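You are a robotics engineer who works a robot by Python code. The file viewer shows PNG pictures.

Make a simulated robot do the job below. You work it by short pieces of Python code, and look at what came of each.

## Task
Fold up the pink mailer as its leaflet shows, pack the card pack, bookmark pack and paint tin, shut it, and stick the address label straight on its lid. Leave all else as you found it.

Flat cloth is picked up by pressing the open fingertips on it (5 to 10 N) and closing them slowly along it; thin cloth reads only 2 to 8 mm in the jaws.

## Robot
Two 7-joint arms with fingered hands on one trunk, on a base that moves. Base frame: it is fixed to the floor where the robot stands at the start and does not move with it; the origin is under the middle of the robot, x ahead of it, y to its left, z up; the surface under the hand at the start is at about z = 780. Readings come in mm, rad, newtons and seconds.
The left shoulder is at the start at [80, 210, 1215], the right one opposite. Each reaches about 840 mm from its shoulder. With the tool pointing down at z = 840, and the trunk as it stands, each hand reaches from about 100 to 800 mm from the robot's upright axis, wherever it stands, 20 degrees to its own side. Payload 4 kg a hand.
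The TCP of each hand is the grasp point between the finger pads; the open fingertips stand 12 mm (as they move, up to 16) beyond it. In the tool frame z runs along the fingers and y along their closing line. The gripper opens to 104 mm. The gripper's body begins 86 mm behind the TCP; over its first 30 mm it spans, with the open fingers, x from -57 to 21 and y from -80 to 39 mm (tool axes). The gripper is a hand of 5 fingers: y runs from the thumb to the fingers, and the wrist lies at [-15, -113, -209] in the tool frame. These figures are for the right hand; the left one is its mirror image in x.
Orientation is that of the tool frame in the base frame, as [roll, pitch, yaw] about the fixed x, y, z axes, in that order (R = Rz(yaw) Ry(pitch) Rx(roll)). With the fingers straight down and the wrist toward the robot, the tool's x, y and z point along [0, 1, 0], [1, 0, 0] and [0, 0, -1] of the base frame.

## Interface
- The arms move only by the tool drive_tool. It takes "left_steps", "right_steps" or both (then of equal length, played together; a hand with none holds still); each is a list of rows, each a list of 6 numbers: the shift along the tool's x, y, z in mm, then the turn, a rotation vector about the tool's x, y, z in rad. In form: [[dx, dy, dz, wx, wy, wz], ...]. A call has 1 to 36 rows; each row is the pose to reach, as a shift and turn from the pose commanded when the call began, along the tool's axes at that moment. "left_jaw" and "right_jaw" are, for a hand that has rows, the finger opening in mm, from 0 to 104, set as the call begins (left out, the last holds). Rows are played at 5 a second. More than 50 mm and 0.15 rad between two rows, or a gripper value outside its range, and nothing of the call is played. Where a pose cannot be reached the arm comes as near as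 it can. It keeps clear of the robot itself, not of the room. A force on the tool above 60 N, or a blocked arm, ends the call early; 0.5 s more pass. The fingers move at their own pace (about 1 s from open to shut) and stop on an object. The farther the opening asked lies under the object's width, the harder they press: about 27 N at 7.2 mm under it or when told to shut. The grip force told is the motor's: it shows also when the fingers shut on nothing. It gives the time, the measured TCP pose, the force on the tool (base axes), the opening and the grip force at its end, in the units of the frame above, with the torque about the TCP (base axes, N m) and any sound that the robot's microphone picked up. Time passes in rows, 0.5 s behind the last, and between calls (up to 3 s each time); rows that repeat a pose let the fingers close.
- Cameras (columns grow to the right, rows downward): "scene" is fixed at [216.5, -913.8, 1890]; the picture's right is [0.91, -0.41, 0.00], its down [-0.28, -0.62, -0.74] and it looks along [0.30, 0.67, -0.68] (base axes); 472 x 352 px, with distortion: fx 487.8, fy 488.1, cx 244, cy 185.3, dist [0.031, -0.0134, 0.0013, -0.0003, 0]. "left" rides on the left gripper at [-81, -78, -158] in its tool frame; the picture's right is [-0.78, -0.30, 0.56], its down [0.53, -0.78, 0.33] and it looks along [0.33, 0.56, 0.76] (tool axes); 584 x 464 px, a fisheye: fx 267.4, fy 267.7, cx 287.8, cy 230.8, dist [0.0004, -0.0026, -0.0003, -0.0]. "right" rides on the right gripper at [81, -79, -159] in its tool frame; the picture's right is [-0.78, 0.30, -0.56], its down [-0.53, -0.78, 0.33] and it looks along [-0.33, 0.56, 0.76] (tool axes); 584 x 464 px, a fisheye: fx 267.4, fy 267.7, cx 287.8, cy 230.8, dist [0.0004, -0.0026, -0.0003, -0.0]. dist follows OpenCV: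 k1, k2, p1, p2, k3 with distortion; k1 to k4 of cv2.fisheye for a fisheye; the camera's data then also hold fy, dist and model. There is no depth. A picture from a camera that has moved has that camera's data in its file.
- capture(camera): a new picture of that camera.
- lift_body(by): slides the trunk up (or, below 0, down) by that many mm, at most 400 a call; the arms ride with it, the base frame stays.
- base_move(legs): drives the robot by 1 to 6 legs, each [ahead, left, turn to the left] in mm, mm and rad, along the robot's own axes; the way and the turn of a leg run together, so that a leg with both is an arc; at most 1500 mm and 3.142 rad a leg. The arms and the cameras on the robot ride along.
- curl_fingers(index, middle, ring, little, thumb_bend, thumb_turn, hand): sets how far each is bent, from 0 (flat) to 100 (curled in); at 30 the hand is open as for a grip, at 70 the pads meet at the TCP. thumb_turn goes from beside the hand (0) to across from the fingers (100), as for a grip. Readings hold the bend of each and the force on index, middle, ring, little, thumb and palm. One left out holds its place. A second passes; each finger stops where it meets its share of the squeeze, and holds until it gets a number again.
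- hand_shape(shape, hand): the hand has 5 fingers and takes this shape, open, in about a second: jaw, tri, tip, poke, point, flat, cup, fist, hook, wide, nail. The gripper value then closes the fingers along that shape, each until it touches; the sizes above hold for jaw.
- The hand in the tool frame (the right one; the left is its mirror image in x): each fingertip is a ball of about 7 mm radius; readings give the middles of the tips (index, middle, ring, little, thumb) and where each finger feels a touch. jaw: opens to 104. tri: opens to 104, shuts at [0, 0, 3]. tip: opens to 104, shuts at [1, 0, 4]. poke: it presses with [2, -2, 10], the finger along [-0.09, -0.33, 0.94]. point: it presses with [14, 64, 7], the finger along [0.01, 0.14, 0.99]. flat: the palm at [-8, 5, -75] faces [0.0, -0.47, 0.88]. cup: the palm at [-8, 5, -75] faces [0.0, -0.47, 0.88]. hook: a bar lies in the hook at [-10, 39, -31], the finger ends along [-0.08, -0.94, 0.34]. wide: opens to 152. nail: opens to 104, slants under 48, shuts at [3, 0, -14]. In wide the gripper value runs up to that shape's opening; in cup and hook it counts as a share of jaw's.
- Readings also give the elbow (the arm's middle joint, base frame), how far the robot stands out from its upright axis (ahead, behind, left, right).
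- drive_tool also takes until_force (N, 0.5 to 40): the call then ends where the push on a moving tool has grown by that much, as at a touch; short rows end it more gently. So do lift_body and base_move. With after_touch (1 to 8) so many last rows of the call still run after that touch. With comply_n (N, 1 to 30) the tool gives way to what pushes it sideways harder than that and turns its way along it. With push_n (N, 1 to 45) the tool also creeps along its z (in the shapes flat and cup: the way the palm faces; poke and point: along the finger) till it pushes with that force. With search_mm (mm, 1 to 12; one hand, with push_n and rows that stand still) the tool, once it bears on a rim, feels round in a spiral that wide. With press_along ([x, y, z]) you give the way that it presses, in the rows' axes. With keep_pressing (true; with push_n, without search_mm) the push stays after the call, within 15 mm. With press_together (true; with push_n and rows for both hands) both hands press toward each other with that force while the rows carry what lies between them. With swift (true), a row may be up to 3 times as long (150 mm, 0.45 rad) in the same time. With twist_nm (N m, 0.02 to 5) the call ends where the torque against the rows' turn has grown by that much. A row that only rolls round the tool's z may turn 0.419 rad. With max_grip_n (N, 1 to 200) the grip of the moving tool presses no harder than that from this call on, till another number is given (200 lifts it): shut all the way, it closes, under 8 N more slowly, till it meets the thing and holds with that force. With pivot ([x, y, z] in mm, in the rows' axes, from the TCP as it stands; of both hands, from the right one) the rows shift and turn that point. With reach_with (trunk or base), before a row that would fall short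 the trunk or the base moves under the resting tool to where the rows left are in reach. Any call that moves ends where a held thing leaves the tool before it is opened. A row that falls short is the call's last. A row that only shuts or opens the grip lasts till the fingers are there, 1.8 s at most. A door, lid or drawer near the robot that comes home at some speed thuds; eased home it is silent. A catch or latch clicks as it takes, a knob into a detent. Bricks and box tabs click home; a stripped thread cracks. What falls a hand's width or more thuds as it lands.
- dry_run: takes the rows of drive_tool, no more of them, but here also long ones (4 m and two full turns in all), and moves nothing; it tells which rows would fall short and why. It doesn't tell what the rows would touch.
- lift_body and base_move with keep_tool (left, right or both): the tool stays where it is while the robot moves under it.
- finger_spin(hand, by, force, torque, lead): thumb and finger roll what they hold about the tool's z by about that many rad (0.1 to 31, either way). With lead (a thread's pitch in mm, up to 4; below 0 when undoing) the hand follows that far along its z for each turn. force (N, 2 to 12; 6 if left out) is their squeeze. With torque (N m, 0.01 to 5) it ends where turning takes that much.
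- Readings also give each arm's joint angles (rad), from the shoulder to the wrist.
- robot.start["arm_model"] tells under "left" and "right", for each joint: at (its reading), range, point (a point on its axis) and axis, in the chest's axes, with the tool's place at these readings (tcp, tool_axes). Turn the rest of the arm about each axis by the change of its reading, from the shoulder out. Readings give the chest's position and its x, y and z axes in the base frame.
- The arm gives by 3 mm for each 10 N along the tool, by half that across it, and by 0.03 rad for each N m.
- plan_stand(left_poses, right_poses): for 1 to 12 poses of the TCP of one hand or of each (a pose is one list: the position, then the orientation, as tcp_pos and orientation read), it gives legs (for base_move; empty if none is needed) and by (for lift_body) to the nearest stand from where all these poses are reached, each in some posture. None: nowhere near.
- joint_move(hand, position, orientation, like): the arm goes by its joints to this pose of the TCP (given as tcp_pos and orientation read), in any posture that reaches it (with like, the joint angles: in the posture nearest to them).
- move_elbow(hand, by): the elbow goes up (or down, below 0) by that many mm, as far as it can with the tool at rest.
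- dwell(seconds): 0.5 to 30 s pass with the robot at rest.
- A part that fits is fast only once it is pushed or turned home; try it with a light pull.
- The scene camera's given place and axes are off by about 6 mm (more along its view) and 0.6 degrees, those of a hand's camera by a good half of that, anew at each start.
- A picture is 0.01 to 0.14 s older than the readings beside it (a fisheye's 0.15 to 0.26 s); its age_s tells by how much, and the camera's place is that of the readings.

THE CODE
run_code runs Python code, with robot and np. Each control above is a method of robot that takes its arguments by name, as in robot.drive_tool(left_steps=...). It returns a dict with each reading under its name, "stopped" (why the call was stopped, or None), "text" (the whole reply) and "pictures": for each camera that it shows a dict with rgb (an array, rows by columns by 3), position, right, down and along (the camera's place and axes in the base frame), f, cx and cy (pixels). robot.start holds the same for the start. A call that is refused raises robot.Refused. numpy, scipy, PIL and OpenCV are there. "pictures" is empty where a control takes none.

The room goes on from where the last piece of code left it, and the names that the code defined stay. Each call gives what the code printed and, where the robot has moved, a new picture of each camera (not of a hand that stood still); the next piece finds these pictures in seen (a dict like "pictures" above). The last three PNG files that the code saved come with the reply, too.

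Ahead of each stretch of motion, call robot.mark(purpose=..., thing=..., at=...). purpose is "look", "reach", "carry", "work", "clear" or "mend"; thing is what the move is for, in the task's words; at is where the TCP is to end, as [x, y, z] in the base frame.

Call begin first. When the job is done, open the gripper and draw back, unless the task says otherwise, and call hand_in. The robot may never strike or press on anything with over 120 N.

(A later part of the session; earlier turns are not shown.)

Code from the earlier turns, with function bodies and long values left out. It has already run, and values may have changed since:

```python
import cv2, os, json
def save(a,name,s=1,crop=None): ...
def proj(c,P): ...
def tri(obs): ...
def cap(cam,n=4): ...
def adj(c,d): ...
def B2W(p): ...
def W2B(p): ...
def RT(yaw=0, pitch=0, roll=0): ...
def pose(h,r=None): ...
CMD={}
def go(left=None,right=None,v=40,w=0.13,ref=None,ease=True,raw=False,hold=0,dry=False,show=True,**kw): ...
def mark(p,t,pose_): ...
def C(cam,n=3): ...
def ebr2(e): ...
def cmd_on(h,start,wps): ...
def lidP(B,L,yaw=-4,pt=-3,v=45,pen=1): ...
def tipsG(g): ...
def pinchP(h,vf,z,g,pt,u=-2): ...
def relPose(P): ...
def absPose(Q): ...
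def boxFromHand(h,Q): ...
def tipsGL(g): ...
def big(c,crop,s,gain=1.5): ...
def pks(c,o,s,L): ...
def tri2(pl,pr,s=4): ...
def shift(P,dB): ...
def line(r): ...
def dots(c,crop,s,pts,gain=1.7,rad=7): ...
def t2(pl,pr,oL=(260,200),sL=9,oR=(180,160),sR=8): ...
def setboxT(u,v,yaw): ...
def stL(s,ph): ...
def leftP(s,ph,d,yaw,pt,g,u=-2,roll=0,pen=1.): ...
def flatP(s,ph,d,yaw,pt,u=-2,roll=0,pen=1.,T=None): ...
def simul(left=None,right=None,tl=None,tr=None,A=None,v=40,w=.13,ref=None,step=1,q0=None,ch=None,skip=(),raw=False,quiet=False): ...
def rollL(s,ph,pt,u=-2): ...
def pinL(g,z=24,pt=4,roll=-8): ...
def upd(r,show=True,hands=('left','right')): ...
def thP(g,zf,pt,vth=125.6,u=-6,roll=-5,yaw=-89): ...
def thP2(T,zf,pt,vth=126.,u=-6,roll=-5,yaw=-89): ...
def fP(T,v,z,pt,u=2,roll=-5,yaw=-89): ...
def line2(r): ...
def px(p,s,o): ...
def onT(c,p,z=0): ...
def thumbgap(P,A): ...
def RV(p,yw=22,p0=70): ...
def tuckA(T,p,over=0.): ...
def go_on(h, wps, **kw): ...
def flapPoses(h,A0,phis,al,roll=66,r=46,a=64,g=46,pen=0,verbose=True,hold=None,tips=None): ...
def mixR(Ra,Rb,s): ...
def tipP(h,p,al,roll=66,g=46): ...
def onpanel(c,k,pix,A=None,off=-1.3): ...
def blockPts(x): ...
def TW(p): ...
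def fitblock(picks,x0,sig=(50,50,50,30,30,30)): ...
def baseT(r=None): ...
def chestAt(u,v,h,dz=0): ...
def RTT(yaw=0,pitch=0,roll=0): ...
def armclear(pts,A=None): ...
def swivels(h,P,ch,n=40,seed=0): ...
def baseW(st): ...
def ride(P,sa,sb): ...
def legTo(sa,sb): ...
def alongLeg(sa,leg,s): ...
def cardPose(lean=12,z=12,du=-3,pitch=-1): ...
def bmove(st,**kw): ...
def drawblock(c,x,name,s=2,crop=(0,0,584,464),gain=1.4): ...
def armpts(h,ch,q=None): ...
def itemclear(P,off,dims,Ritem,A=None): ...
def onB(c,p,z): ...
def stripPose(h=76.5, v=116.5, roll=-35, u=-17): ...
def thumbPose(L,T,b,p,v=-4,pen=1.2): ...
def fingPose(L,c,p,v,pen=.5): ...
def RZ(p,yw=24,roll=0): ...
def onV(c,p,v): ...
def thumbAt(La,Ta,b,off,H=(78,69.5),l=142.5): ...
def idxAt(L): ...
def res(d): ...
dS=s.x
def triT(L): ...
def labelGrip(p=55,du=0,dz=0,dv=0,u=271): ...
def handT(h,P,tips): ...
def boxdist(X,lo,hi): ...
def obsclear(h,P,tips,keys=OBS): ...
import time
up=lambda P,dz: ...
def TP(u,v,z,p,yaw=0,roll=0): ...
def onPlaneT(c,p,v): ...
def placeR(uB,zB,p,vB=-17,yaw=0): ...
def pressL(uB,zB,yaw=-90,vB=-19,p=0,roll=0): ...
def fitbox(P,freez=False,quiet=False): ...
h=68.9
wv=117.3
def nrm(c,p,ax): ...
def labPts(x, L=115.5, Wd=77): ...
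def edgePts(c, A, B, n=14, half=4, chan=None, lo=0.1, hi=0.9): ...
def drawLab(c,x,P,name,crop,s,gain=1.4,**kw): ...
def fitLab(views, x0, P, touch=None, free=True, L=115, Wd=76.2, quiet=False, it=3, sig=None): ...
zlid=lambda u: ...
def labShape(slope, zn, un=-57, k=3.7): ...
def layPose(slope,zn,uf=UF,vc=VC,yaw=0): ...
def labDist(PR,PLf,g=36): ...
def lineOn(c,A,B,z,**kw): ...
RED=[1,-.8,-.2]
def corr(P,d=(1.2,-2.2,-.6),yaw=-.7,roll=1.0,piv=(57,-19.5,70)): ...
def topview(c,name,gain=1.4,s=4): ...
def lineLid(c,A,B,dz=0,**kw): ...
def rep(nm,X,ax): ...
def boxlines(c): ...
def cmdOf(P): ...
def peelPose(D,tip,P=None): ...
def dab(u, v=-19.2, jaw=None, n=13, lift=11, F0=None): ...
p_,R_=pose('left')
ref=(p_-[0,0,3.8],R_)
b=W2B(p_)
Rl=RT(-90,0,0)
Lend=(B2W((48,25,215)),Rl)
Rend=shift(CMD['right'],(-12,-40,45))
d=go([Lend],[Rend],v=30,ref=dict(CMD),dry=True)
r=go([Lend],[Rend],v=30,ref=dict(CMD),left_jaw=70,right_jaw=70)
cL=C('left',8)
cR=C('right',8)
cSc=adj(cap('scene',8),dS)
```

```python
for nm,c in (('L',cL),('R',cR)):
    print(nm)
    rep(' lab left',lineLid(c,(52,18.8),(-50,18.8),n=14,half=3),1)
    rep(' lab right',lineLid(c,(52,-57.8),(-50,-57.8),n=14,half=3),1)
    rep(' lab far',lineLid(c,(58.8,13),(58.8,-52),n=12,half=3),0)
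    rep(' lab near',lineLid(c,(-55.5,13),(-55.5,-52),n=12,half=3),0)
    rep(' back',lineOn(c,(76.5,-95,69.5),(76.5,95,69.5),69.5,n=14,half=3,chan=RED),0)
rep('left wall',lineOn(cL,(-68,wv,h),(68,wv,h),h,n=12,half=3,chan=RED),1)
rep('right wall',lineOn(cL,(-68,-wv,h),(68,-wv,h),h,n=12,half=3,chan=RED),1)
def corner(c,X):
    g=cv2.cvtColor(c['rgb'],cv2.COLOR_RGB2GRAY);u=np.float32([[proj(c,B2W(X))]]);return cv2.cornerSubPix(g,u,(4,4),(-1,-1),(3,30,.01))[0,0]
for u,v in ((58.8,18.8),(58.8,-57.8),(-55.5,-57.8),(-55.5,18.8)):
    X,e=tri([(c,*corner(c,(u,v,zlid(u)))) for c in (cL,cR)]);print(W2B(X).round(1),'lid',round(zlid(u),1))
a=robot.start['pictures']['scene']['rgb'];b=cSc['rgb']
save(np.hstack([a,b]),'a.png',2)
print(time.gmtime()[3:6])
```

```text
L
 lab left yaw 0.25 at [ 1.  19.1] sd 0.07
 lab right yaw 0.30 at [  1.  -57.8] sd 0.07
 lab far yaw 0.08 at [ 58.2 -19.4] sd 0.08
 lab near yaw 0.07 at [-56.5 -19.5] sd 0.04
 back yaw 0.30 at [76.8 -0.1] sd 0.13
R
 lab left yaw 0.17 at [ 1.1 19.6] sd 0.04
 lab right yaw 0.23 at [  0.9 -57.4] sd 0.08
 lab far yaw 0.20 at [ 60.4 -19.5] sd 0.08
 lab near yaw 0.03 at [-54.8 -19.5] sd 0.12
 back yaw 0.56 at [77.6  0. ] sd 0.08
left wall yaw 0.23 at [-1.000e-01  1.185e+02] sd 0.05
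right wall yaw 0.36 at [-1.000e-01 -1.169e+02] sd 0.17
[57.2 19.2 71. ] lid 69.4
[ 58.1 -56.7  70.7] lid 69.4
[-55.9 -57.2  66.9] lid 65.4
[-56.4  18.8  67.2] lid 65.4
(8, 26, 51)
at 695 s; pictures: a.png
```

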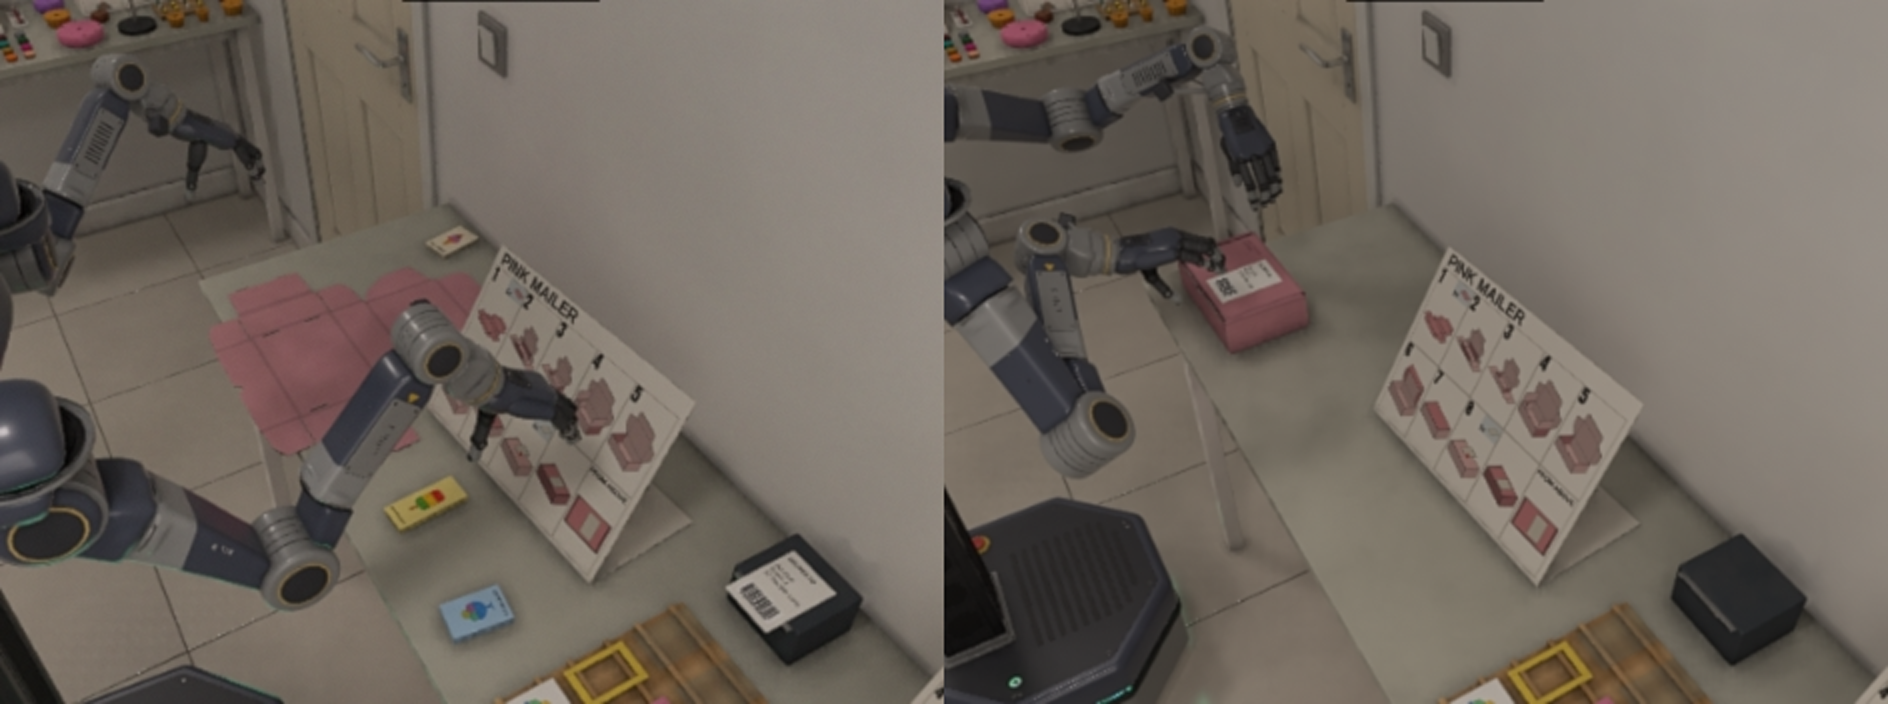

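Request:
hand_in()

```text
Handed in.
```

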